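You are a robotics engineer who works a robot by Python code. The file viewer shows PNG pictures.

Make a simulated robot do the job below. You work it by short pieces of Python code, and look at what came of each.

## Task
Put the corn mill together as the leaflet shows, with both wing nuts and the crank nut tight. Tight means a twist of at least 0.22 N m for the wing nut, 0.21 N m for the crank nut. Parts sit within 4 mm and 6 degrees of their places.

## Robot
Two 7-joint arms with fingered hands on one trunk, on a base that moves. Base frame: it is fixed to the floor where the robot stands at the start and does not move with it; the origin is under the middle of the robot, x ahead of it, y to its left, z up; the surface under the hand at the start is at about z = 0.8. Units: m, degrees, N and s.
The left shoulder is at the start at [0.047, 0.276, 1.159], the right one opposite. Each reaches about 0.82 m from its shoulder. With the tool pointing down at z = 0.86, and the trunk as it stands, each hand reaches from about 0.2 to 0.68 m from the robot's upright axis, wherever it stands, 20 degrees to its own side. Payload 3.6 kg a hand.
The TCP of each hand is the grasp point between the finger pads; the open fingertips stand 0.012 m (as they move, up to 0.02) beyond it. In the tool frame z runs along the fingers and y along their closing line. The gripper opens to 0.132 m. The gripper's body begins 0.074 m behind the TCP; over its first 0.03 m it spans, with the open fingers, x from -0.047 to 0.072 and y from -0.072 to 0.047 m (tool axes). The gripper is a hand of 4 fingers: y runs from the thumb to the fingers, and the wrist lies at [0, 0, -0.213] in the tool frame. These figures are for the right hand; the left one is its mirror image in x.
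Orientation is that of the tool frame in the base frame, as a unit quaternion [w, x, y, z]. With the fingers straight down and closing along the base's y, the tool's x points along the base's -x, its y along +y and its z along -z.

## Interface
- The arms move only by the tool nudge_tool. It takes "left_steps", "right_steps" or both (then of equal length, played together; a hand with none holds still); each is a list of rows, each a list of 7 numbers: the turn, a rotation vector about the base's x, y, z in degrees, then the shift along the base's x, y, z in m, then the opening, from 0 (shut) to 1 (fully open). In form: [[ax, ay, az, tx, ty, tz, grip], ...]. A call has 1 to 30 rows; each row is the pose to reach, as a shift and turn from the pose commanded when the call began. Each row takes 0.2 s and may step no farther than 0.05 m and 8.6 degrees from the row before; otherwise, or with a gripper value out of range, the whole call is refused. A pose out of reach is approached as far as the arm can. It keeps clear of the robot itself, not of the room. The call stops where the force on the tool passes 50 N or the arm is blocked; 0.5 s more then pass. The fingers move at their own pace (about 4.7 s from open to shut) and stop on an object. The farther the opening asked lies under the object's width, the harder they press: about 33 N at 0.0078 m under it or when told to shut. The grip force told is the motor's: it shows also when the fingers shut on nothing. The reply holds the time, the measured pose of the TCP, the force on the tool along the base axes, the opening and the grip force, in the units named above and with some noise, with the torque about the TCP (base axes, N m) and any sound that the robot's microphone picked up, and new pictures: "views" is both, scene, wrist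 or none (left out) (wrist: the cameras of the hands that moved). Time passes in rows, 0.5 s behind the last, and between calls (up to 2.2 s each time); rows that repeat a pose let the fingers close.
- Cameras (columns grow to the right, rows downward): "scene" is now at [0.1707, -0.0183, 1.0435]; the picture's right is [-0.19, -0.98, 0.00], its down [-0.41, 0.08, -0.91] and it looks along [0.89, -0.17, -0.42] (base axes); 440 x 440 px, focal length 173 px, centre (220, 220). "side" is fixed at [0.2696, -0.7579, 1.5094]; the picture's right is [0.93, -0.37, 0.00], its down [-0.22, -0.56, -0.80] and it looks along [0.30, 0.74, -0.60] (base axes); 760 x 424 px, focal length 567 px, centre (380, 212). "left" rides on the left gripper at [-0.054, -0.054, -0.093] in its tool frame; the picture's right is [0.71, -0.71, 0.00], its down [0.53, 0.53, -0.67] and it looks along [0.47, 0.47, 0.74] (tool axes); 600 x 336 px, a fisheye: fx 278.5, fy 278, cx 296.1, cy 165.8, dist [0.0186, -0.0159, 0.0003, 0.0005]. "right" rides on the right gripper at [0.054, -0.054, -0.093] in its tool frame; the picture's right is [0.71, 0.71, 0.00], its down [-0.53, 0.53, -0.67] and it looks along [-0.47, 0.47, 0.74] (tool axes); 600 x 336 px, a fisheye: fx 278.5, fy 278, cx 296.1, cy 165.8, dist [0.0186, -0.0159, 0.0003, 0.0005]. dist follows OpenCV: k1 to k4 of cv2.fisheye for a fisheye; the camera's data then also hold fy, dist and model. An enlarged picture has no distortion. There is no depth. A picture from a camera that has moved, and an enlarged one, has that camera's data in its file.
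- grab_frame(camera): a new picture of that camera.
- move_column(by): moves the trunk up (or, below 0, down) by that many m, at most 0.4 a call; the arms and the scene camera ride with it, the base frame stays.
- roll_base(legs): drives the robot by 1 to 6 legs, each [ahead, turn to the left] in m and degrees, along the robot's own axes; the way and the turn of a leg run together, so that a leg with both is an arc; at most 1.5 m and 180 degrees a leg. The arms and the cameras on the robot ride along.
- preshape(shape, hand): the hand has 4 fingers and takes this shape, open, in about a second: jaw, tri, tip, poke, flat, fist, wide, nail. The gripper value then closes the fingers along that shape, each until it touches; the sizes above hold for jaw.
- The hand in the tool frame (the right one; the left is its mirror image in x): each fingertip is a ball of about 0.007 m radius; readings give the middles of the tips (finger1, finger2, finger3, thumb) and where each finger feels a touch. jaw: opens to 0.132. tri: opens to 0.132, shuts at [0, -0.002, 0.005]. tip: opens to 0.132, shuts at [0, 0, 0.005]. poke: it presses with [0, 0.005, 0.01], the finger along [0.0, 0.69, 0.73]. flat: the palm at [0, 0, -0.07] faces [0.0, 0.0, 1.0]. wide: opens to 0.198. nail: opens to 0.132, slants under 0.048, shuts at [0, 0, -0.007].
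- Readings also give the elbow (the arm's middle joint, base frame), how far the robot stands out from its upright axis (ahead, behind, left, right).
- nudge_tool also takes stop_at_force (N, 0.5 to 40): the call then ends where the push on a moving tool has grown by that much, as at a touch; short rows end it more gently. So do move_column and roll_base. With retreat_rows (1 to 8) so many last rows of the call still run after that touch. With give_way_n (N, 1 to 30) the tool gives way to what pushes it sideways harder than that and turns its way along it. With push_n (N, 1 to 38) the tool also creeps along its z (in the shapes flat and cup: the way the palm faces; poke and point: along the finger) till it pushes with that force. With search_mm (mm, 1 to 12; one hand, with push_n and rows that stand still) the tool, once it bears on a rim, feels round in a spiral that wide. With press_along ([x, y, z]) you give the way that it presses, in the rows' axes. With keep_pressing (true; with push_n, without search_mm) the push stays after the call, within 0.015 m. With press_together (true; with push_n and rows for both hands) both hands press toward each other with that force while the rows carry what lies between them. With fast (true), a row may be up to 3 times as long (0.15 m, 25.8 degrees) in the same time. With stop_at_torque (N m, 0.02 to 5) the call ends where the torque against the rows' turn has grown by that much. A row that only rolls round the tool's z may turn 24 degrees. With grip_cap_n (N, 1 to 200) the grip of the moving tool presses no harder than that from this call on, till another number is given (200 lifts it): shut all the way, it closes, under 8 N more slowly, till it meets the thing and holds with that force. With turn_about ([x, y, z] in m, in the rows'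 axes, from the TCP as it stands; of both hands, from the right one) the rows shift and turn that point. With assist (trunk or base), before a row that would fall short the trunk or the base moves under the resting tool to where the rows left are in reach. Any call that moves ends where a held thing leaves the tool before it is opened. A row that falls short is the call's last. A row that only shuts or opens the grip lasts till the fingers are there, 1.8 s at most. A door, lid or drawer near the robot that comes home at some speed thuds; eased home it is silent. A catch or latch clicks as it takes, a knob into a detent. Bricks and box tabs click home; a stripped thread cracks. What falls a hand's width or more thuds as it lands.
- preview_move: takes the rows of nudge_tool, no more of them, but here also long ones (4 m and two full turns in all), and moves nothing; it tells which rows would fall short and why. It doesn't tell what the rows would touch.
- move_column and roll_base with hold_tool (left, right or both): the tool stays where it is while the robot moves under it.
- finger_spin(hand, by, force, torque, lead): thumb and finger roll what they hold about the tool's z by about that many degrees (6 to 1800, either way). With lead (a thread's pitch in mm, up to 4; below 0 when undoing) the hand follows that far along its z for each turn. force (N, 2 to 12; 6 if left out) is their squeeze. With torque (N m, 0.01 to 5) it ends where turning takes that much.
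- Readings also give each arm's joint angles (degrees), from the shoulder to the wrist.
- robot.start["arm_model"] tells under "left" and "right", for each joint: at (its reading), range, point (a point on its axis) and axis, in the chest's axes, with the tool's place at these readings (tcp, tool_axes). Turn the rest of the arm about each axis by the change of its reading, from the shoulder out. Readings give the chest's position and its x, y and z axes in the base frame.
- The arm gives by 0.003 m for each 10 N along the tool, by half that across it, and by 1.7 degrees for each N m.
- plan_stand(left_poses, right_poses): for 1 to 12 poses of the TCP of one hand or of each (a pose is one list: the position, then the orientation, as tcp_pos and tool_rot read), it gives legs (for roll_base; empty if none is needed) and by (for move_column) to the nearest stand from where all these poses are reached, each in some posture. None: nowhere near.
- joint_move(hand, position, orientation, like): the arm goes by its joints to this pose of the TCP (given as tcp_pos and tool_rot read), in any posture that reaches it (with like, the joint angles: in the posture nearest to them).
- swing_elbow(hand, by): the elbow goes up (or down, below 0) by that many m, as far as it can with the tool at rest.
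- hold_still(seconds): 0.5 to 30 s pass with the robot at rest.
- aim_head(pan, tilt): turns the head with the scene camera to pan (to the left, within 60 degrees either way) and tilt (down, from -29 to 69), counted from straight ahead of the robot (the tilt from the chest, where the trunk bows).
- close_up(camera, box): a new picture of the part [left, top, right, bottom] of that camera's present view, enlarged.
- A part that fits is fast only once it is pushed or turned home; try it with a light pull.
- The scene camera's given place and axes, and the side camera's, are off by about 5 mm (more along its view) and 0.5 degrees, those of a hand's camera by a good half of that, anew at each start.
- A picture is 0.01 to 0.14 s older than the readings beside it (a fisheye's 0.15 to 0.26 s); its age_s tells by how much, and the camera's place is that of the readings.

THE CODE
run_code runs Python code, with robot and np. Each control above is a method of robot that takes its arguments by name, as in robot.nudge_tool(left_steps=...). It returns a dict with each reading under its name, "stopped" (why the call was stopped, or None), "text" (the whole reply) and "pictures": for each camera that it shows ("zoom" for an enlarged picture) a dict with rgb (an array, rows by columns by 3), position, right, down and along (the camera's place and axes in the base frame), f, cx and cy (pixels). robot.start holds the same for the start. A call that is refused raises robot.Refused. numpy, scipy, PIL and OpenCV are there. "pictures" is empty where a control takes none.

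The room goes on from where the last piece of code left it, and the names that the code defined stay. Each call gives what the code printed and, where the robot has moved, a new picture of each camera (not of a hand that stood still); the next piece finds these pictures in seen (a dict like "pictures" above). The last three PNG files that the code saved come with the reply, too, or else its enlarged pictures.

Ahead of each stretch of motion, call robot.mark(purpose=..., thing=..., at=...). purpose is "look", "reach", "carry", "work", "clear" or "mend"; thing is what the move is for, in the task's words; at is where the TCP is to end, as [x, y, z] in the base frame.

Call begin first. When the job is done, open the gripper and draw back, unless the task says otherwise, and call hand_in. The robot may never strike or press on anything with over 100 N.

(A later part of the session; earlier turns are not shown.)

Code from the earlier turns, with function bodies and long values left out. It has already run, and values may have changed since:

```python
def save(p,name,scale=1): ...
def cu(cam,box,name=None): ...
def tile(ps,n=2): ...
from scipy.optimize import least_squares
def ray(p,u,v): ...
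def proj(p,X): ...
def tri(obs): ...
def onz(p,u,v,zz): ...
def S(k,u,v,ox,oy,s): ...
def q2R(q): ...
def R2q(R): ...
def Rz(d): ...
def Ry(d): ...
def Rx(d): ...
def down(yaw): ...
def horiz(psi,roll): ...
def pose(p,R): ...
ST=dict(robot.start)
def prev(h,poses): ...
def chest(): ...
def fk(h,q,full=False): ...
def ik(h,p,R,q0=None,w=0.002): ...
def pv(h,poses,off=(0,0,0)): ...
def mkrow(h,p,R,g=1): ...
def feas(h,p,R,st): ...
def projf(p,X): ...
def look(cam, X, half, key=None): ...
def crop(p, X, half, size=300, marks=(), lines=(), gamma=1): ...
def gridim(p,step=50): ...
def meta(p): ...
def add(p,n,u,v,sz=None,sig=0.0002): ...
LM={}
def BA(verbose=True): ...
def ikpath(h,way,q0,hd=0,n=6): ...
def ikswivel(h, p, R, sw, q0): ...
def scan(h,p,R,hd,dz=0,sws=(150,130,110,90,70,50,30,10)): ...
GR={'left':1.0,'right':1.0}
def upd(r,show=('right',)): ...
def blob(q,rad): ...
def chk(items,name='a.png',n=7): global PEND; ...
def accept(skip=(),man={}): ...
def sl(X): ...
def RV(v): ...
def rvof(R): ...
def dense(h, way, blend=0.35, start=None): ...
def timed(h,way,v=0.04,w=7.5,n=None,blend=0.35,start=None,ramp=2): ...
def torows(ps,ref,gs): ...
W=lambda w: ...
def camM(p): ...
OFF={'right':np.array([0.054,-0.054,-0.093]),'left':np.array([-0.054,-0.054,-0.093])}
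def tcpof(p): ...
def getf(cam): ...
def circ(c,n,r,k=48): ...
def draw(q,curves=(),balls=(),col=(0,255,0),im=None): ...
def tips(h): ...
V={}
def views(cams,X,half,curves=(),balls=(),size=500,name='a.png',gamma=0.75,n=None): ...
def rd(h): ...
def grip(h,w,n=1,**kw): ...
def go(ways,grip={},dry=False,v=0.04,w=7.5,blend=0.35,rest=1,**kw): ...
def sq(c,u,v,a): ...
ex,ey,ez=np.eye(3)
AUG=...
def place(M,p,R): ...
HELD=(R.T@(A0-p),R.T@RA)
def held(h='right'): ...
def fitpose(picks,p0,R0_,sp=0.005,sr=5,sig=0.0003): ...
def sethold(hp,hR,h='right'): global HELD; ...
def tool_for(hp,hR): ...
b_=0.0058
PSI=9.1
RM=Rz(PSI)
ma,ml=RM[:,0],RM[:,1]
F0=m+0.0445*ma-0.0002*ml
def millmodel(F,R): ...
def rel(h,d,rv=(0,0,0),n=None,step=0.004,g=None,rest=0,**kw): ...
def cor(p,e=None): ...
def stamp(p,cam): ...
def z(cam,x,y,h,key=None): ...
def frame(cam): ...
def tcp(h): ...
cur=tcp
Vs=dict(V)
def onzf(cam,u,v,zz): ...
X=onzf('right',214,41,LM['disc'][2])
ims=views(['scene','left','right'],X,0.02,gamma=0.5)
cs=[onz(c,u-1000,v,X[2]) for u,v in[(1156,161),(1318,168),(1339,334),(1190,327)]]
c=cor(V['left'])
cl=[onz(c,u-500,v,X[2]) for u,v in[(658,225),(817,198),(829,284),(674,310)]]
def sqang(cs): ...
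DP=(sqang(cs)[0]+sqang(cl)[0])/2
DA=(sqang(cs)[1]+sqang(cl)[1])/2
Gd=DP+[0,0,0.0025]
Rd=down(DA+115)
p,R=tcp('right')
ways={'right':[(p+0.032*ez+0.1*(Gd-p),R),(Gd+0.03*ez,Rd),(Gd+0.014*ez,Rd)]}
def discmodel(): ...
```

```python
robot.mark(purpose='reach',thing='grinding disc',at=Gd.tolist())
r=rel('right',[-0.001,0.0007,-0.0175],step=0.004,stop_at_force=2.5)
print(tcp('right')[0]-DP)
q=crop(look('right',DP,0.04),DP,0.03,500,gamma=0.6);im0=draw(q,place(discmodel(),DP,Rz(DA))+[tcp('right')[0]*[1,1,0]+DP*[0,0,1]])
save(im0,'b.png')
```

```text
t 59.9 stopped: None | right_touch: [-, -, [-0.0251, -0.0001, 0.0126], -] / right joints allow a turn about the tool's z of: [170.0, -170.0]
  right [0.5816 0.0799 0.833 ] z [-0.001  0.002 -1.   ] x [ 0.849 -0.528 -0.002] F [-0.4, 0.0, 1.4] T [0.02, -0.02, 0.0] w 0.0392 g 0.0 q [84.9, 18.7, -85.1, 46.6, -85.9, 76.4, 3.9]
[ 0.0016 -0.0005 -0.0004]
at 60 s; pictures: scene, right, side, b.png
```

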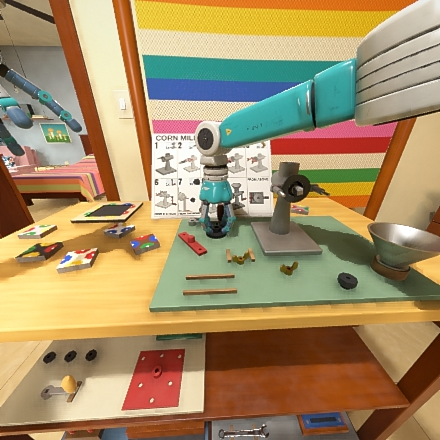

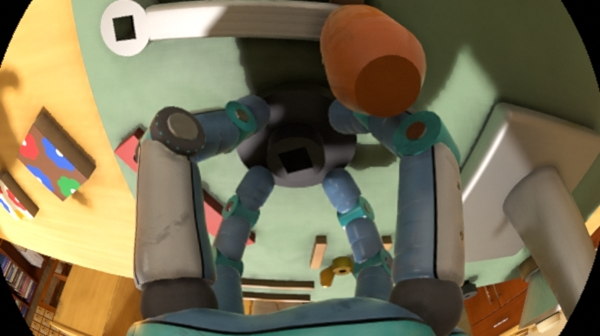

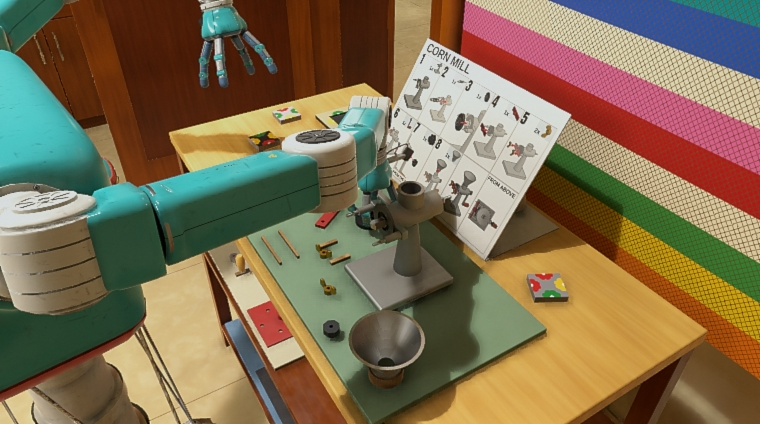

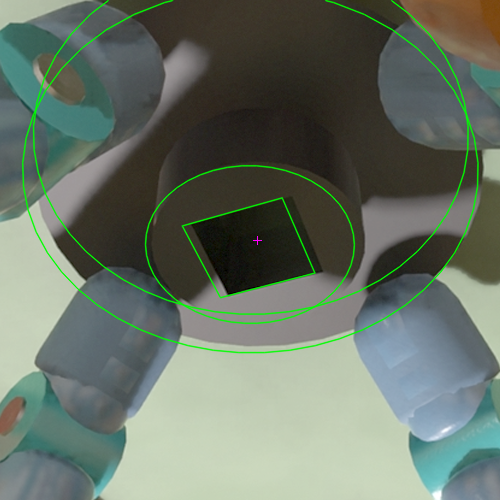

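```python
grip('right',0,1)
p,R=tcp('right');sethold(p-0.0015*ez,Rz(DA))
views(['scene','left','right'],DP,0.035,place(discmodel(),*held()),balls=tips('right'),gamma=0.6);
# auger roll from the stored close-ups
ap,aR=fitpose([(Vs['scene'],(.0025,b_,b_),1228,244),(Vs['scene'],(.0025,-b_,b_),1330,219),(Vs['scene'],(.0025,b_,-b_),1233,343),(Vs['scene'],(.0025,-b_,-b_),1336,317),(Vs['scene'],(.02,b_,b_),1162,206),(Vs['scene'],(.02,-b_,b_),1260,183),
 (Vs['side'],(.0025,-b_,b_),718,247),(Vs['side'],(.0025,-b_,-b_),727,335),(Vs['side'],(.02,-b_,b_),843,202),(Vs['left'],(.0025,b_,b_),195,263),(Vs['left'],(.0025,-b_,b_),184,310)],F0-0.02*ma,RM@Rx(-12),sr=10)
print(RM.T@(ap-F0),rvof(RM.T@aR))
RH=horiz(PSI,-135)
def tryw(way,**k):
    return go({'right':way},dry=True,**k)
P1=F0-0.075*ma
for nm,way in {
 'direct':[(p+0.09*ez,R),(np.array([0.45,0.0,0.96]),RV(rvof(RH@R.T)*0.6)@R),(P1,RH)],
 'via fore':[(p+0.09*ez,R),(np.array([0.5,0.06,0.97]),horiz(55,-135)),(np.array([0.44,-0.07,0.96]),horiz(25,-135)),(P1,RH)],
 'via left':[(p+0.09*ez,R),(np.array([0.47,0.08,0.97]),horiz(85,-135)),(np.array([0.44,-0.07,0.96]),horiz(35,-135)),(P1,RH)],
 }.items():
    print(nm);tryw(way)
```

```text
t 61.4 stopped: None | left_mean force: [0.12, -0.01, 0.0] / right_mean force: [-0.15, 0.03, 1.71] / right_touch: [[0.0106, -0.0004, 0.0049], [0.0002, 0.014, 0.0058], [-0.0145, 0.0007, 0.0051], [0.0002, -0.0121, 0.0046]] / right joints allow a turn about the tool's z of: [170.0, -170.0]
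  right [0.5809 0.0806 0.8332] z [-0.002  0.003 -1.   ] x [ 0.849 -0.528 -0.003] F [-0.2, 0.1, 0.0] T [0.03, 0.03, 0.02] w 0.0194 g 23.4 q [84.8, 18.7, -85.1, 46.5, -85.9, 76.4, 3.8]
  tips [[0.014, -0.0001, 0.0044], [-0.0003, 0.017, 0.0052], [-0.0179, 0.0001, 0.0051], [-0.0002, -0.0154, 0.0045]]
fit dp [-0.1 -0.2 -1.1] dr [-2.   0.7  0.6] res [ 0.1 -0.3 -0.3 -0.3  0.3 -1.  -0.4 -0.8  0.2  0.  -0.3 -0.1 -0.2  0.6  0.1  0.4 -0.2  0.5 -0.1 -0.7 -0.1 -0.4]
[-0.0201 -0.0004 -0.0011] [-13.9912   0.717    0.5286]
direct
16 rows: right hand would fall short: row 15, 16 (row 15: joint 3, 6 at its end (1 is at the shoulder); short by 0.013 m and 4.0 degrees; another posture of the arm reaches the last pose; with assist the robot looks for a place from which the rows are in reach)
via fore
22 rows: right hand would fall short: row 13, 14, 15, 16, 17, 18, 19, 20, 21, 22 (row 13: joint 5 at its end (1 is at the shoulder); short by 0.01 m and 8.0 degrees; another posture of the arm reaches the last pose; with assist the robot looks for a place from which the rows are in reach)
via left
27 rows: right hand would fall short: row 24, 25, 26, 27 (row 24: the arm would meet the robot's body; short by 0.01 m and 6.0 degrees; another posture of the arm reaches the last pose; with assist the robot looks for a place from which the rows are in reach)
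at 61 s; pictures: scene, right, side, a.png
```

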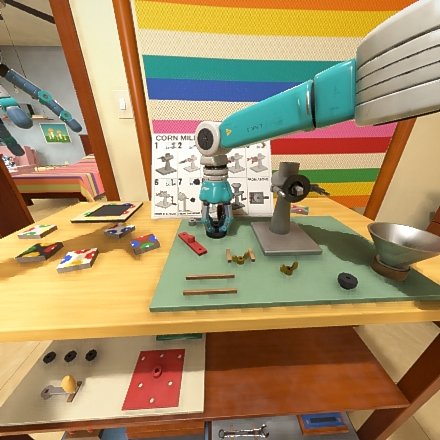

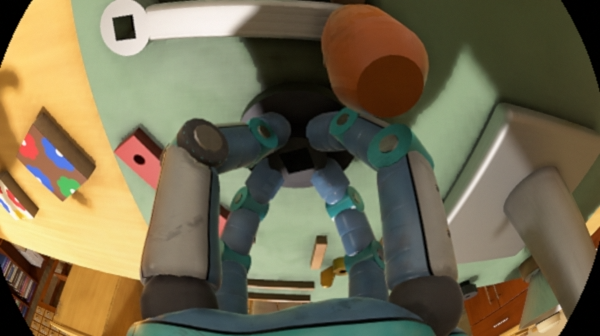

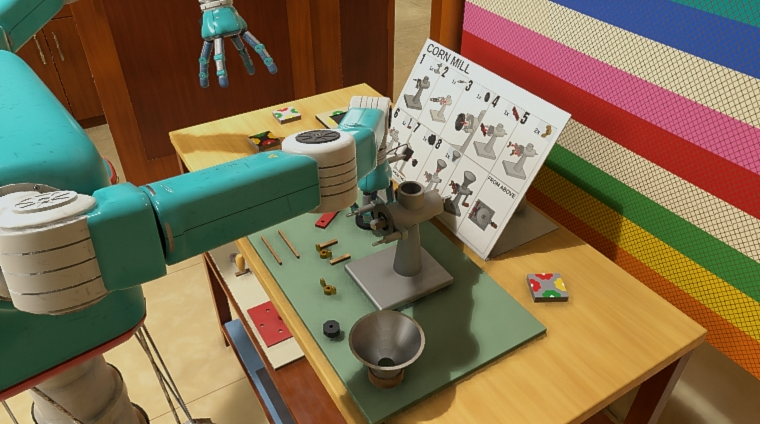

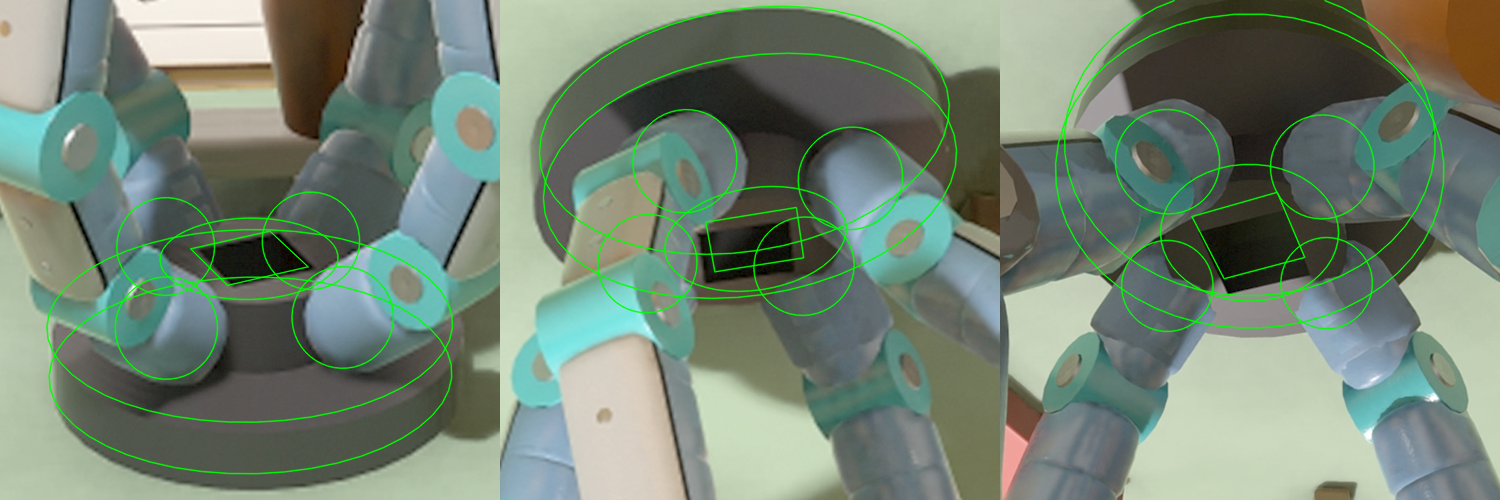

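```python
def jpath(qs,n=24):
    qs=np.array(qs,float);t=np.linspace(0,1,n+1)[1:];t=t*t*(3-2*t)*0.5+t*0.5
    from math import comb
    k=len(qs)-1
    return [sum(comb(k,i)*tt**i*(1-tt)**(k-i)*qs[i] for i in range(k+1)) for tt in t]
# disc target roll: square normals along auger faces
def hframe(roll): return RM@Rx(roll)@Ry(-90)   # part frame: z toward the robot
cands=[]
for k in range(4):
    pt,Rt=tool_for(F0-0.078*ma,hframe(-14+90*k));cands.append((pt,Rt));print(k,RM.T@Rt@OFF['right'])
q0=np.array(ST['right_joint angles'])
k=int(np.argmax([(c[1]@OFF['right'])[2] for c in cands]));KD=k;P1,RH=cands[k]
qc,c=ikswivel('right',P1,RH,85,[30,48,-70,135,-50,-90,-140]);print(qc.round(0),c)
qa,_=ik('right',p+[-0.03,0,0.11],R);print(qa.round(0))
for q in jpath([qa,qc],12):
    pp,RR,ps=fk('right',q,True);print(q.round(0),pp.round(3),RR[:,2].round(2),ps[5].round(2))
```

```text
0 [-0.0929 -0.0081  0.076 ]
1 [-0.0929 -0.076  -0.0081]
2 [-0.0929  0.0081 -0.076 ]
3 [-0.0929  0.076   0.0081]
[  15.   42.  -58.  140.  -55.  -86. -145.] 5.046106590781606e-22
[ 94.  28. -81.  64. -82.  85.  14.]
[ 90.  29. -80.  68. -81.  76.   6.] [0.531 0.106 0.916] [-0.05  0.15 -0.99] [0.54 0.07 1.13]
[ 84.  30. -78.  73. -79.  64.  -5.] [0.502 0.137 0.892] [-0.13  0.35 -0.93] [0.53 0.06 1.09]
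[ 78.  31. -77.  79. -77.  50. -18.] [0.466 0.169 0.881] [-0.2   0.56 -0.8 ] [0.51 0.05 1.05]
[ 70.  32. -74.  87. -74.  34. -33.] [0.432 0.195 0.888] [-0.24  0.77 -0.59] [0.48 0.03 1.01]
[ 62.  34. -72.  94. -72.  17. -49.] [0.41  0.207 0.914] [-0.19  0.93 -0.33] [0.45 0.01 0.98]
[ 54.  35. -70. 102. -69.  -0. -65.] [0.406 0.198 0.947] [-0.04  1.   -0.06] [ 0.41 -0.01  0.96]
[ 46.  37. -67. 110. -66. -18. -82.] [0.419 0.168 0.977] [0.19 0.97 0.15] [ 0.38 -0.04  0.94]
[ 38.  38. -65. 118. -63. -35. -98.] [0.44  0.118 0.993] [0.45 0.86 0.26] [ 0.34 -0.06  0.94]
[  31.   39.  -62.  125.  -61.  -51. -112.] [0.458 0.056 0.993] [0.68 0.68 0.26] [ 0.31 -0.09  0.94]
[  24.   41.  -61.  131.  -59.  -65. -126.] [ 0.468 -0.007  0.982] [0.85 0.48 0.19] [ 0.29 -0.11  0.94]
[  19.   42.  -59.  136.  -57.  -77. -136.] [ 0.466 -0.064  0.967] [0.95 0.3  0.09] [ 0.26 -0.13  0.95]
[  15.   42.  -58.  140.  -55.  -86. -145.] [ 0.459 -0.108  0.953] [ 0.99  0.16 -0.  ] [ 0.25 -0.14  0.95]
at 61 s; pictures: none, as the robot has not moved
```

```python
def segd(X,a,b):
    t=np.clip((X-a)@(b-a)/((b-a)@(b-a)),0,1);return np.linalg.norm(X-a-t*(b-a))
def obst(): return [LM['studL'],LM['studR'],F0+0.03*ez,LM['sock']-0.02*ma,LM['sock']+0.02*ml,np.array([0.43,-0.25,0.89])]
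def report(path,h='right'):
    for q in path:
        pp,RR,ps=fk(h,q,True)
        print(q.round(0),pp.round(3),RR[:,2].round(2),ps[5].round(2),'fore',round(min(segd(o,ps[3],ps[5]) for o in obst()),3),'hand',round(min(segd(o,pp,ps[5]) for o in obst()),3))
qa,_=ik('right',p+[-0.01,0,0.10],R)
path=jpath([qa,[95,42,-80,95,-80,75,0],[55,42,-68,128,-66,-25,-85],qc],26)
report(path[1::2])
def rows_from_q(path,h='right',pre=(),post=()):
    ref=fk(h,ST[h+'_joint angles']);c=cur(h);dp=c[0]-ref[0]
    ps=list(pre)+[(fk(h,q)[0],fk(h,q)[1]) for q in path]+list(post)
    return torows(ps,c,[GR[h]]*len(ps))
pre=[(p+np.array([-0.01,0,0.10])*k,R) for k in(0.1,0.35,0.7)]
rows=rows_from_q(path,pre=pre)
a=np.array(rows);print('max step',np.linalg.norm(np.diff(a[:,3:6],axis=0),axis=1).max(),max(np.linalg.norm(rvof(RV(a[i+1,:3])@RV(a[i,:3]).T)) for i in range(len(a)-1)))
print(robot.preview_move(right_steps=rows)['text'])
```

```text
[ 93.  28. -81.  62. -82.  83.   7.] [0.56  0.084 0.937] [ 0.    0.04 -1.  ] [0.56 0.08 1.15] fore 0.18 hand 0.15
[ 92.  30. -81.  69. -81.  78.   4.] [0.541 0.094 0.937] [-0.01  0.11 -0.99] [0.54 0.07 1.15] fore 0.18 hand 0.158
[ 90.  33. -80.  77. -80.  71.  -3.] [0.511 0.111 0.933] [-0.05  0.24 -0.97] [0.52 0.06 1.14] fore 0.174 hand 0.164
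[ 86.  35. -78.  86. -78.  60. -12.] [0.468 0.135 0.929] [-0.13  0.41 -0.9 ] [0.5  0.05 1.12] fore 0.164 hand 0.168
[ 81.  38. -77.  95. -76.  46. -25.] [0.416 0.162 0.936] [-0.24  0.62 -0.75] [0.47 0.03 1.09] fore 0.147 hand 0.163
[ 74.  39. -74. 104. -73.  28. -40.] [0.367 0.182 0.963] [-0.32  0.81 -0.49] [0.44 0.01 1.07] fore 0.13 hand 0.142
[ 65.  41. -72. 112. -70.   9. -58.] [0.34  0.186 1.006] [-0.28  0.95 -0.15] [ 0.4  -0.02  1.04] fore 0.12 hand 0.129
[ 56.  41. -69. 120. -67. -12. -76.] [0.348 0.167 1.049] [-0.09  0.98  0.17] [ 0.37 -0.04  1.01] fore 0.13 hand 0.136
[ 46.  42. -66. 126. -64. -31. -93.] [0.382 0.125 1.07 ] [0.22 0.91 0.36] [ 0.33 -0.07  0.99] fore 0.113 hand 0.155
[  36.   42.  -63.  132.  -61.  -49. -110.] [0.423 0.066 1.06 ] [0.55 0.74 0.38] [ 0.31 -0.09  0.98] fore 0.12 hand 0.146
[  28.   42.  -61.  136.  -59.  -65. -124.] [0.452 0.001 1.027] [0.8  0.53 0.28] [ 0.28 -0.11  0.97] fore 0.141 hand 0.099
[  20.   42.  -59.  138.  -57.  -77. -136.] [ 0.462 -0.06   0.987] [0.94 0.33 0.13] [ 0.26 -0.13  0.96] fore 0.165 hand 0.042
[  15.   42.  -58.  140.  -55.  -86. -145.] [ 0.459 -0.108  0.953] [ 0.99  0.16 -0.  ] [ 0.25 -0.14  0.95] fore 0.183 hand 0.054
max step 0.03950158604410715 11.512716645811649
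every row is in reach
right fingertips at the last pose, as now bent (base frame): [[0.467, -0.119, 0.961], [0.467, -0.119, 0.939], [0.463, -0.094, 0.941], [0.464, -0.099, 0.964]]
at 61 s; pictures: scene, side
```

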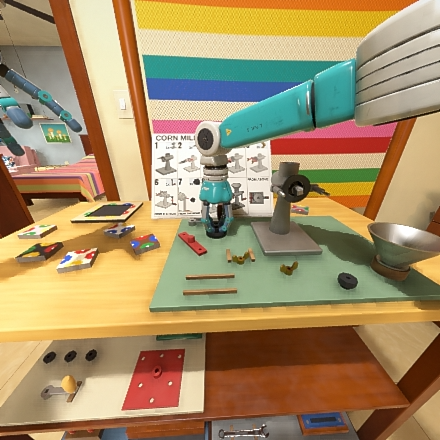

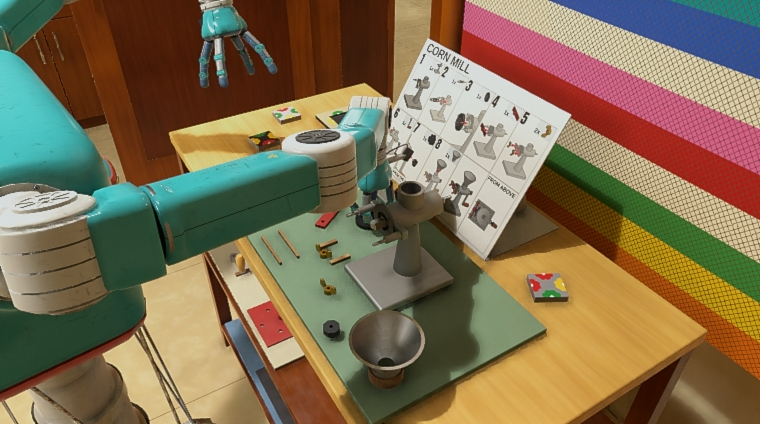

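```python
P1=cands[KD][0]
qc,c=ikswivel('right',P1+0.035*ez+0.002*ma,RH,85,qc)
path=jpath([qa,[88,40,-80,95,-80,70,0],[48,42,-68,128,-66,-22,-85],qc],24)
report(path[11::2])
way=[fk('right',q) for q in path]+[(P1+0.012*ma+0.002*ez,RH)]
ok=go({'right':[(p+[-0.01,0,0.09],R)]+way},dry=True,w=8.3,v=0.045)
if ok:
    robot.mark(purpose='carry',thing='grinding disc',at=(F0-0.02*ma).tolist())
    go({'right':[(p+[0,0,0.05],R),(p+[-0.01,0,0.09],R)]},v=0.03,rest=0)
    print(ST['right_fingertips'])
    if ST['right_width']>0.015 and go({'right':way},dry=True,w=8.3,v=0.045): go({'right':way},w=8.3,v=0.045)
views(['scene','left','right','side'],F0-0.04*ma,0.05,place(discmodel(),*held())+place(AUG[:2],ap,aR)+millmodel(F0,RM),size=600,gamma=0.65);
```

```text
[ 65.  39. -73. 109. -71.  17. -49.] [0.339 0.181 0.963] [-0.33  0.9  -0.29] [ 0.41 -0.01  1.02] fore 0.106 hand 0.116
[ 56.  41. -70. 118. -67.  -4. -69.] [0.335 0.172 1.019] [-0.17  0.98  0.06] [ 0.37 -0.04  1.01] fore 0.124 hand 0.129
[ 47.  42. -67. 126. -63. -26. -89.] [0.365 0.135 1.06 ] [0.14 0.94 0.31] [ 0.33 -0.07  0.99] fore 0.113 hand 0.157
[  38.   42.  -64.  133.  -59.  -47. -108.] [0.411 0.075 1.069] [0.5  0.78 0.38] [ 0.3  -0.09  0.99] fore 0.121 hand 0.159
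[  31.   43.  -61.  138.  -56.  -65. -125.] [0.446 0.006 1.049] [0.78 0.56 0.29] [ 0.28 -0.11  0.99] fore 0.141 hand 0.119
[  24.   43.  -59.  142.  -53.  -80. -139.] [ 0.461 -0.058  1.017] [0.93 0.34 0.14] [ 0.26 -0.13  0.99] fore 0.161 hand 0.069
[  20.   43.  -57.  145.  -50.  -91. -149.] [ 0.461 -0.107  0.988] [ 0.99  0.16 -0.  ] [ 0.25 -0.14  0.99] fore 0.176 hand 0.064
33 rows: every row is in reach
t 63.0 stopped: None | right_touch: [[0.0116, -0.0001, 0.0044], [-0.0004, 0.0144, 0.0052], [-0.0155, 0.0001, 0.0056], [-0.0004, -0.0122, 0.0053]] / right joints allow a turn about the tool's z of: [160.0, -180.0]
  right [0.5697 0.0783 0.9236] z [-0.     0.001 -1.   ] x [ 0.849 -0.528 -0.001] F [-0.8, -0.2, -1.8] T [-0.05, -0.01, -0.01] w 0.0199 g 33.1 q [92.1, 25.6, -82.3, 57.3, -82.8, 83.5, 9.5]
  miss [-1.2 -2.4  0.4] [-0.08 -0.08  0.02]
[[0.0143, 0.0002, 0.0038], [-0.0003, 0.017, 0.0052], [-0.0179, 0.0001, 0.0051], [-0.0008, -0.0136, 0.0035]]
31 rows: every row is in reach
t 66.8 stopped: None | right_touch: [[0.0107, -0.0009, 0.0041], [0.0, 0.0138, 0.0051], [-0.015, -0.0008, 0.0058], [0.0, -0.0102, 0.0054]] / right joints allow a turn about the tool's z of: [230.0, -200.0]
  right [0.3359 0.1721 1.0175] z [-0.172  0.984  0.042] x [0.932 0.149 0.33 ] F [0.4, -0.4, -1.4] T [-0.03, -0.03, -0.04] w 0.0199 g 32.1 q [43.3, 33.8, -54.1, 117.3, -100.3, 13.3, -42.7]
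t 69.1 stopped: None | right_touch: [[0.0111, -0.0001, 0.0038], [0.0004, 0.0145, 0.0056], [-0.0138, 0.001, 0.0055], [0.0, -0.0121, 0.0048]] / right hand out of reach, approached as far as the arm can: row 9 (row 9: the arm would meet the robot's body; short by 0.019 m and 5.0 degrees) / right joints allow a turn about the tool's z of: [0.0, -120.0]
  right [0.4391 0.0232 1.0524] z [0.727 0.611 0.314] x [ 0.479 -0.778  0.405] F [0.5, 0.3, -1.7] T [-0.03, 0.03, 0.0] w 0.0202 g 33.2 q [-8.4, -9.7, -22.0, 134.9, -160.6, 23.0, -53.9]
  miss [-31.4 128.9  97.4] [ 20.41 -11.    32.59]
at 69 s; pictures: scene, right, side, a.png
```

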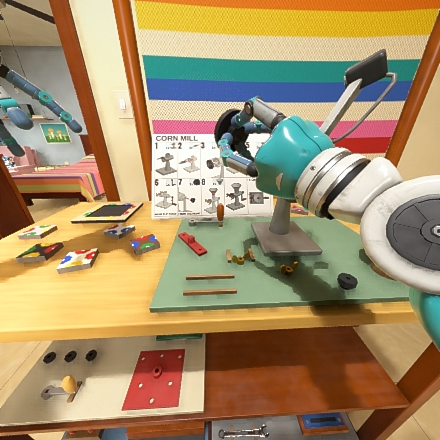

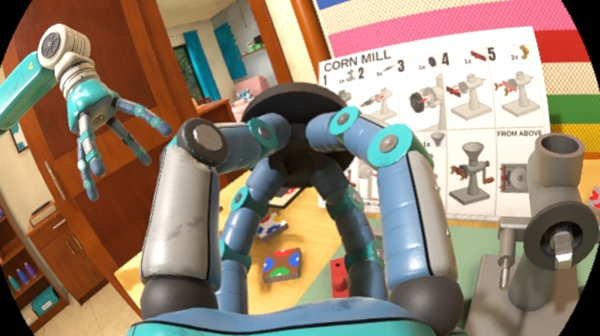

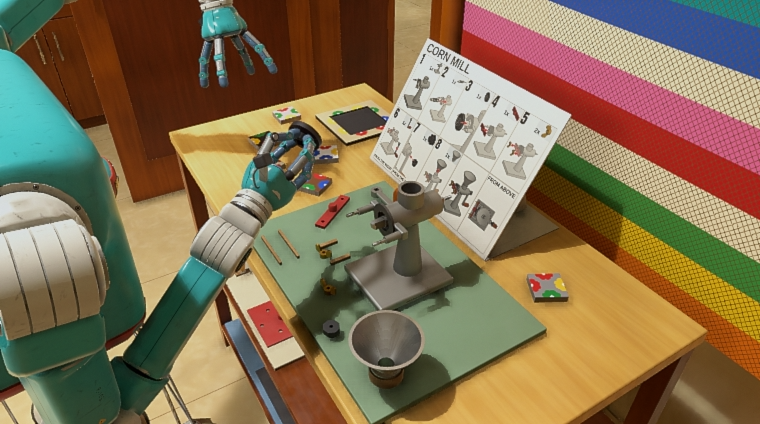

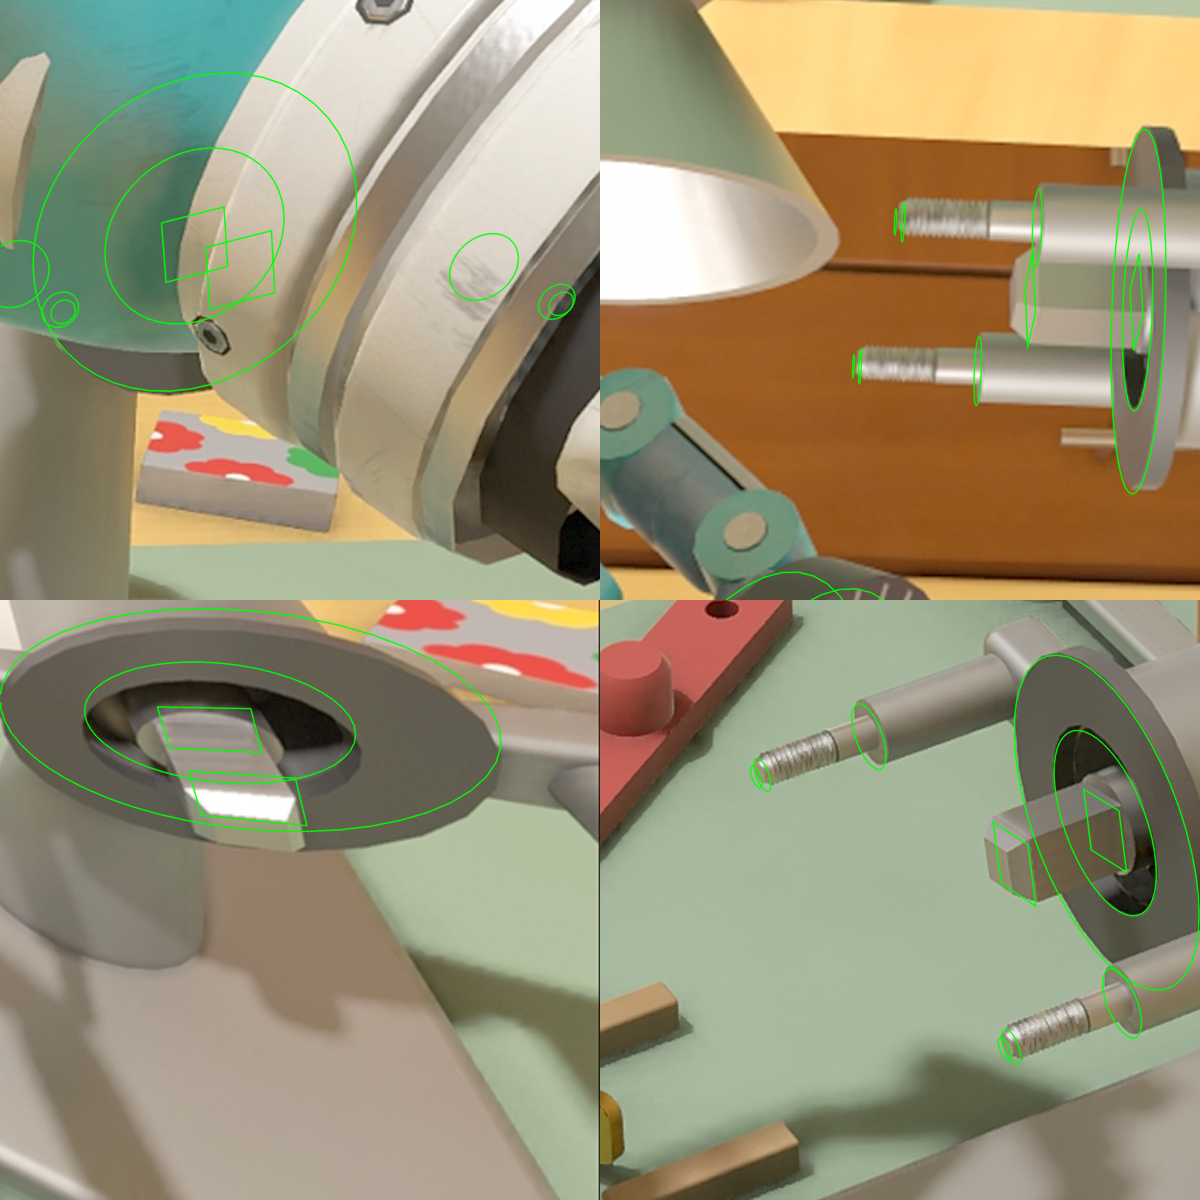

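```python
q0=np.array(ST['right_joint angles'])
def discclear(pp,RR):
    c=pp+RR@HELD[0];Rh=RR@HELD[1];pts=np.vstack(place([circ(-0.019*ez,ez,0.029),circ(-0.011*ez,ez,0.029),circ(-0.019*ez,ez,0.015)],c,Rh))
    return min(np.linalg.norm(pts-o,axis=1).min() for o in obst()[:3])
for sw in (60,):
  for dz in (0.02,0.03):
    qc,c=ikswivel('right',P1+dz*ez-0.004*ma,RH,sw,[15,42,-58,140,-55,-86,-145])
    for q in jpath([q0,qc],10):
        pp,RR,ps=fk('right',q,True);print(q.round(0),pp.round(3),RR[:,2].round(2),ps[3].round(2),round(discclear(pp,RR),3))
print(ST['right_elbow'],ST['chest position'])
```

```text
[  -8.   -7.  -23.  135. -154.   17.  -61.] [0.429 0.02  1.078] [0.68 0.6  0.42] [ 0.08 -0.23  0.83] 0.14
[  -7.   -4.  -25.  136. -145.    9.  -70.] [0.413 0.01  1.104] [0.63 0.56 0.54] [ 0.08 -0.25  0.83] 0.162
[  -6.   -0.  -27.  137. -133.   -1.  -82.] [ 0.401 -0.008  1.125] [0.59 0.49 0.64] [ 0.09 -0.27  0.83] 0.18
[  -5.    4.  -29.  138. -121.  -12.  -94.] [ 0.398 -0.033  1.137] [0.6  0.38 0.7 ] [ 0.1  -0.29  0.83] 0.186
[  -5.    9.  -32.  139. -108.  -23. -108.] [ 0.405 -0.058  1.133] [0.66 0.28 0.7 ] [ 0.12 -0.31  0.83] 0.177
[  -4.   14.  -34.  140.  -95.  -34. -121.] [ 0.421 -0.079  1.114] [0.76 0.21 0.62] [ 0.13 -0.33  0.83] 0.147
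[  -3.   18.  -36.  141.  -83.  -45. -134.] [ 0.438 -0.092  1.082] [0.86 0.17 0.48] [ 0.14 -0.35  0.84] 0.107
[  -2.   22.  -38.  142.  -71.  -55. -145.] [ 0.45  -0.099  1.042] [0.94 0.16 0.31] [ 0.15 -0.37  0.84] 0.07
[  -1.   25.  -40.  142.  -62.  -63. -155.] [ 0.455 -0.104  1.003] [0.98 0.16 0.13] [ 0.16 -0.38  0.85] 0.039
[  -1.   28.  -41.  143.  -55.  -69. -161.] [ 0.455 -0.108  0.973] [ 0.99  0.16 -0.  ] [ 0.16 -0.39  0.85] 0.025
[  -8.   -7.  -23.  135. -154.   17.  -61.] [0.428 0.02  1.08 ] [0.68 0.6  0.42] [ 0.08 -0.23  0.83] 0.141
[  -7.   -4.  -25.  136. -144.    9.  -71.] [0.413 0.009 1.107] [0.62 0.56 0.55] [ 0.09 -0.25  0.83] 0.165
[  -6.   -0.  -27.  137. -133.   -1.  -82.] [ 0.4   -0.01   1.131] [0.58 0.48 0.66] [ 0.1  -0.27  0.83] 0.185
[  -5.    4.  -29.  138. -121.  -12.  -95.] [ 0.396 -0.037  1.144] [0.59 0.37 0.72] [ 0.11 -0.29  0.83] 0.193
[  -4.    9.  -32.  140. -107.  -24. -109.] [ 0.404 -0.063  1.141] [0.65 0.26 0.71] [ 0.12 -0.31  0.83] 0.184
[  -3.   14.  -34.  141.  -94.  -36. -122.] [ 0.42  -0.083  1.123] [0.75 0.19 0.63] [ 0.13 -0.33  0.83] 0.155
[  -2.   18.  -36.  142.  -81.  -47. -135.] [ 0.437 -0.096  1.091] [0.86 0.15 0.49] [ 0.15 -0.35  0.84] 0.115
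[  -1.   22.  -38.  143.  -70.  -57. -147.] [ 0.45  -0.102  1.052] [0.94 0.15 0.31] [ 0.16 -0.37  0.84] 0.076
[   0.   25.  -40.  144.  -61.  -65. -156.] [ 0.455 -0.105  1.013] [0.98 0.16 0.14] [ 0.17 -0.38  0.85] 0.048
[   1.   28.  -41.  144.  -54.  -71. -163.] [ 0.455 -0.108  0.983] [ 0.99  0.16 -0.  ] [ 0.17 -0.39  0.85] 0.029
[0.0743, -0.2218, 0.8311] [0.0097, -0.0122, 1.1379]
at 69 s; pictures: none, as the robot has not moved
```

```python
def jmove(h,p,R,like):
    off=tcp(h)[0]-rd(h)[0]
    return upd(robot.joint_move(hand=h,position=[float(x) for x in p-off],orientation=R2q(R),like=[float(x) for x in like]),(h,))
qc,c=ikswivel('right',P1+0.002*ez,RH,72,[15,42,-58,140,-55,-86,-145]);print(qc)
jmove('right',P1+0.002*ez,RH,qc)
print(RM.T@(tcp('right')[0]-F0),ST['right_fingertips'])
views(['scene','left','right','side'],F0-0.045*ma,0.05,place(discmodel(),*held())+place(AUG[:2],ap,aR)+millmodel(F0,RM),size=650,gamma=0.65);
```

```text
[   5.1036   35.3326  -48.2627  139.9095  -56.9075  -75.4348 -151.5235]
Traceback (most recent call last):
  File "code46", line 6, in <module>
    jmove('right',P1+0.002*ez,RH,qc)
    ~~~~~^^^^^^^^^^^^^^^^^^^^^^^^^^^
  File "code46", line 4, in jmove
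    return upd(robot.joint_move(hand=h,position=[float(x) for x in p-off],orientation=R2q(R),like=[float(x) for x in like]),(h,))
               ~~~~~~~~~~~~~~~~^^^^^^^^^^^^^^^^^^^^^^^^^^^^^^^^^^^^^^^^^^^^^^^^^^^^^^^^^^^^^^^^^^^^^^^^^^^^^^^^^^^^^^^^^^^^
Refused: it found no way there; nothing moved
at 69 s; pictures: scene, side
```

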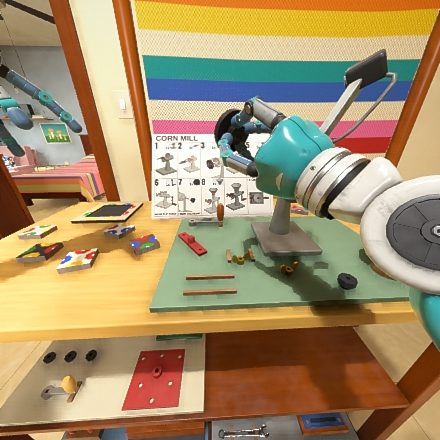

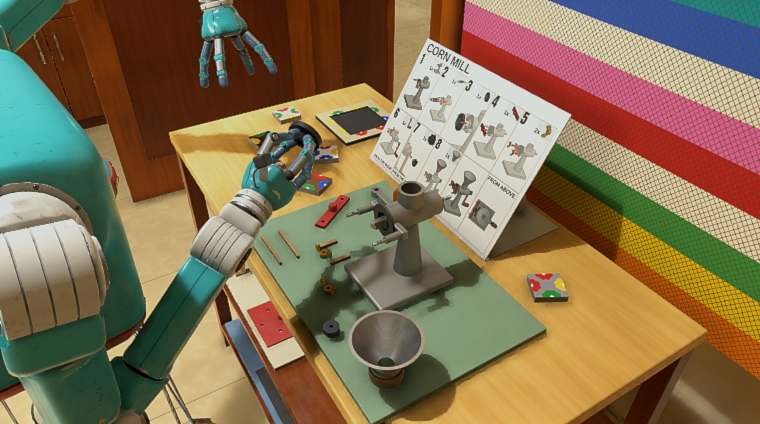

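```python
done=False
for qg in ([14,36,-52,134,-58,-68,-143],[15,34,-50,131,-60,-60,-135],[20,33,-52,128,-62,-50,-122],[25,30,-50,125,-70,-35,-100]):
    pp,RR=fk('right',qg);cl=min(discclear(*fk('right',q)) for q in jpath([q0,qg],15))
    print(qg,pp,RR[:,2],round(cl,3))
    if cl<0.02: continue
    try:
        jmove('right',pp,RR,qg);done=True;break
    except robot.Refused as e: print(e)
```

```text
[14, 36, -52, 134, -58, -68, -143] [ 0.4732 -0.05    0.9756] [0.9376 0.3241 0.1271] 0.006
[15, 34, -50, 131, -60, -60, -135] [ 0.4789 -0.0251  0.9904] [0.895  0.3972 0.2035] 0.034
it found no way there; nothing moved
[20, 33, -52, 128, -62, -50, -122] [0.4641 0.0276 1.013 ] [0.7732 0.5608 0.2964] 0.092
it found no way there; nothing moved
[25, 30, -50, 125, -70, -35, -100] [0.4382 0.0769 1.0679] [0.5546 0.6899 0.4654] 0.136
it found no way there; nothing moved
at 69 s; pictures: scene, side
```

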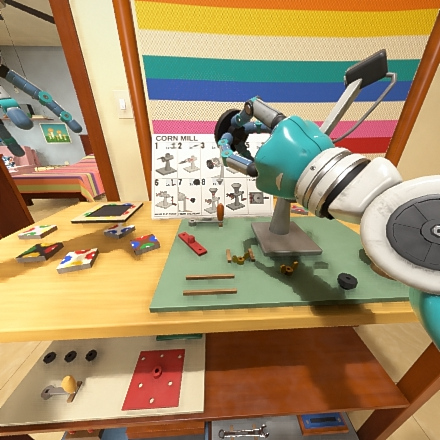

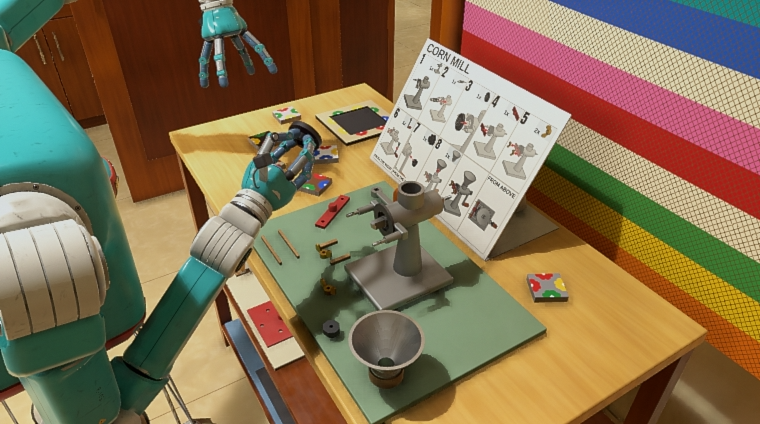

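```python
p,R=tcp('right')
way={'right':[(p+[0.005,-0.05,0.0],R)]}
if go(way,dry=True):
    go(way,rest=0)
    q0=np.array(ST['right_joint angles'])
    cl=min(discclear(*fk('right',q)) for q in jpath([q0,qc],25));print(cl,ST['right_elbow'])
    if cl>0.012:
        try: jmove('right',P1+0.002*ez,RH,qc)
        except robot.Refused as e: print(e)
```

```text
4 rows: every row is in reach
t 70.4 stopped: None | right_touch: [[0.011, -0.0003, 0.0038], [0.0, 0.0139, 0.0055], [-0.0139, -0.0001, 0.0051], [0.0003, -0.0118, 0.0058]] / right joints allow a turn about the tool's z of: [10.0, -130.0]
  right [ 0.4418 -0.0287  1.0543] z [0.724 0.613 0.315] x [ 0.482 -0.777  0.405] F [0.0, 0.6, -1.5] T [0.0, 0.05, 0.0] w 0.0202 g 33.5 q [-10.7, -5.0, -14.4, 140.4, -147.7, 26.2, -58.2]
  miss [-2.3 -1.9  1.9] [ 0.06 -0.03  0.2 ]
0.01816106855999199 [0.0703, -0.2549, 0.8308]
it found no way there; nothing moved
at 70 s; pictures: scene, right, side
```

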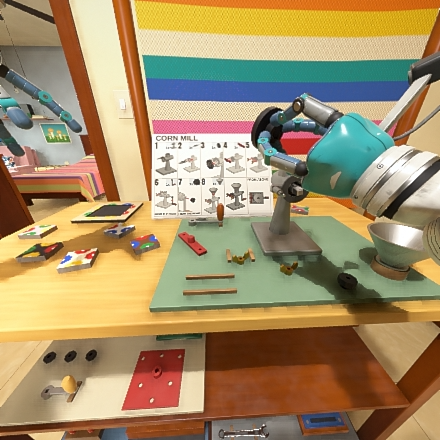

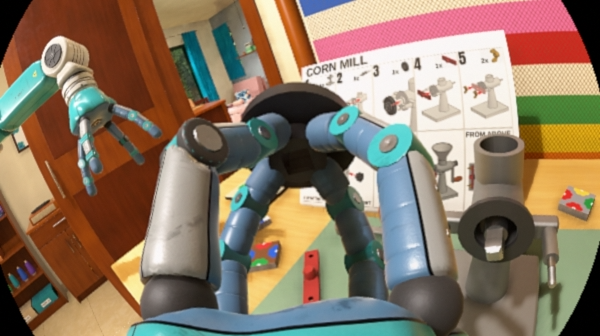

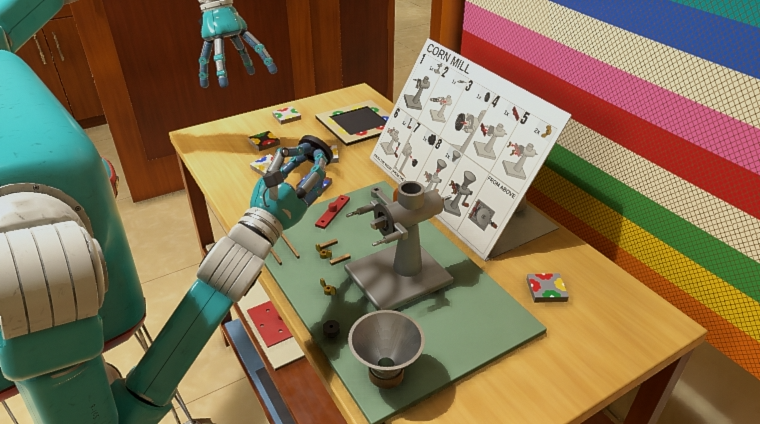

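```python
p,R=tcp('right');q0=np.array(ST['right_joint angles'])
opts={}
for nm,mid in {'A':[-10,-3,-16,138,-145,-45,-62],'B':[-10,-3,-16,138,-135,-30,-75],'C':[-9,0,-20,137,-120,-20,-90],'D':[-8,3,-22,137,-100,-15,-110]}.items():
    qe,c=ikswivel('right',P1+0.006*ez,RH,45,qc)
    path=jpath([q0,mid,qe],16);way=[fk('right',q) for q in path]
    opts[nm]=way;print(nm,qe.round(0),min(discclear(*w_) for w_ in way),max(w_[0][2] for w_ in way))
    go({'right':way},dry=True,w=8)
print('direct');go({'right':[(P1+0.05*ez,RH),(P1+0.006*ez,RH)]},dry=True,w=8)
```

```text
A [  -9.   17.  -34.  140.  -56.  -55. -168.] 0.014016552398356875 1.140977619608647
17 rows: right hand would fall short: row 8 (row 8: the arm would meet the robot's body; short by 0.006 m and 2.0 degrees; another posture of the arm reaches the last pose; with assist the robot looks for a place from which the rows are in reach)
B [  -9.   17.  -34.  140.  -56.  -55. -168.] 0.016196758409676736 1.1315070424296747
15 rows: right hand would fall short: row 7 (row 7: the arm would meet the robot's body; short by 0.007 m and 2.0 degrees; another posture of the arm reaches the last pose; with assist the robot looks for a place from which the rows are in reach)
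C [  -9.   17.  -34.  140.  -56.  -55. -168.] 0.019057439765952786 1.1210541451312954
13 rows: right hand would fall short: row 6 (row 6: the arm would meet the robot's body; short by 0.005 m and 1.0 degrees; another posture of the arm reaches the last pose; with assist the robot looks for a place from which the rows are in reach)
D [  -9.   17.  -34.  140.  -56.  -55. -168.] 0.01943070467217181 1.1155267427664701
13 rows: every row is in reach
direct
8 rows: right hand would fall short: row 2, 3, 4, 5, 6, 7, 8 (row 2: the arm would meet the robot's body; short by 0.005 m and 2.0 degrees; another posture of the arm reaches the last pose; with assist the robot looks for a place from which the rows are in reach)
at 70 s; pictures: scene, side
```

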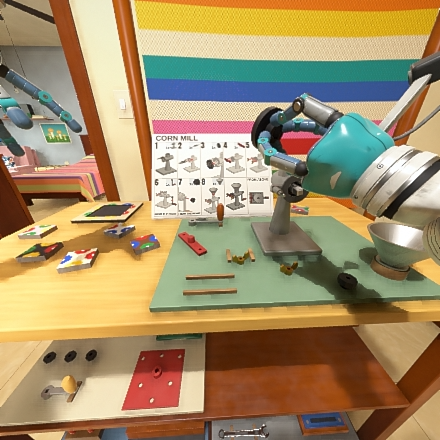

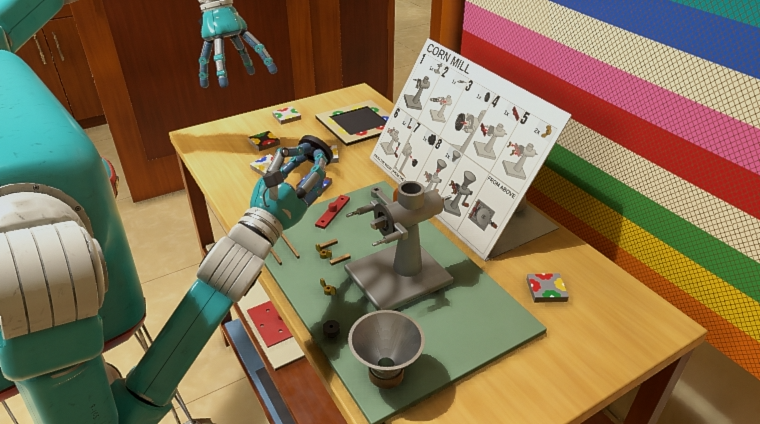

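```python
go({'right':opts['D']},w=8)
print(RM.T@(tcp('right')[0]-F0),ST['right_fingertips'])
views(['scene','left','right','side'],F0-0.045*ma,0.05,place(discmodel(),*held())+place(AUG[:2],ap,aR)+millmodel(F0,RM),size=650,gamma=0.65);
```

```text
t 75.8 stopped: None | right_touch: [[0.0106, 0.0009, 0.0037], [0.0004, 0.0133, 0.0051], [-0.0133, -0.0003, 0.0053], [-0.0002, -0.0123, 0.0052]] / right joints allow a turn about the tool's z of: [210.0, -50.0]
  right [ 0.4582 -0.1079  0.9618] z [ 0.987  0.162 -0.001] x [ 0.126 -0.763  0.635] F [1.0, -0.6, -2.4] T [-0.02, 0.03, -0.01] w 0.0198 g 32.8 q [10.6, 39.2, -52.2, 141.5, -54.7, -81.7, -149.7]
  miss [-0.4 -0.3  2.8] [-0.23 -0.01  0.03]
[-0.08   -0.0003  0.0088] [[0.0143, 0.0002, 0.0038], [0.0003, 0.0168, 0.0039], [-0.0171, 0.0002, 0.0052], [0.0001, -0.0155, 0.0047]]
at 76 s; pictures: scene, right, side, a.png
```

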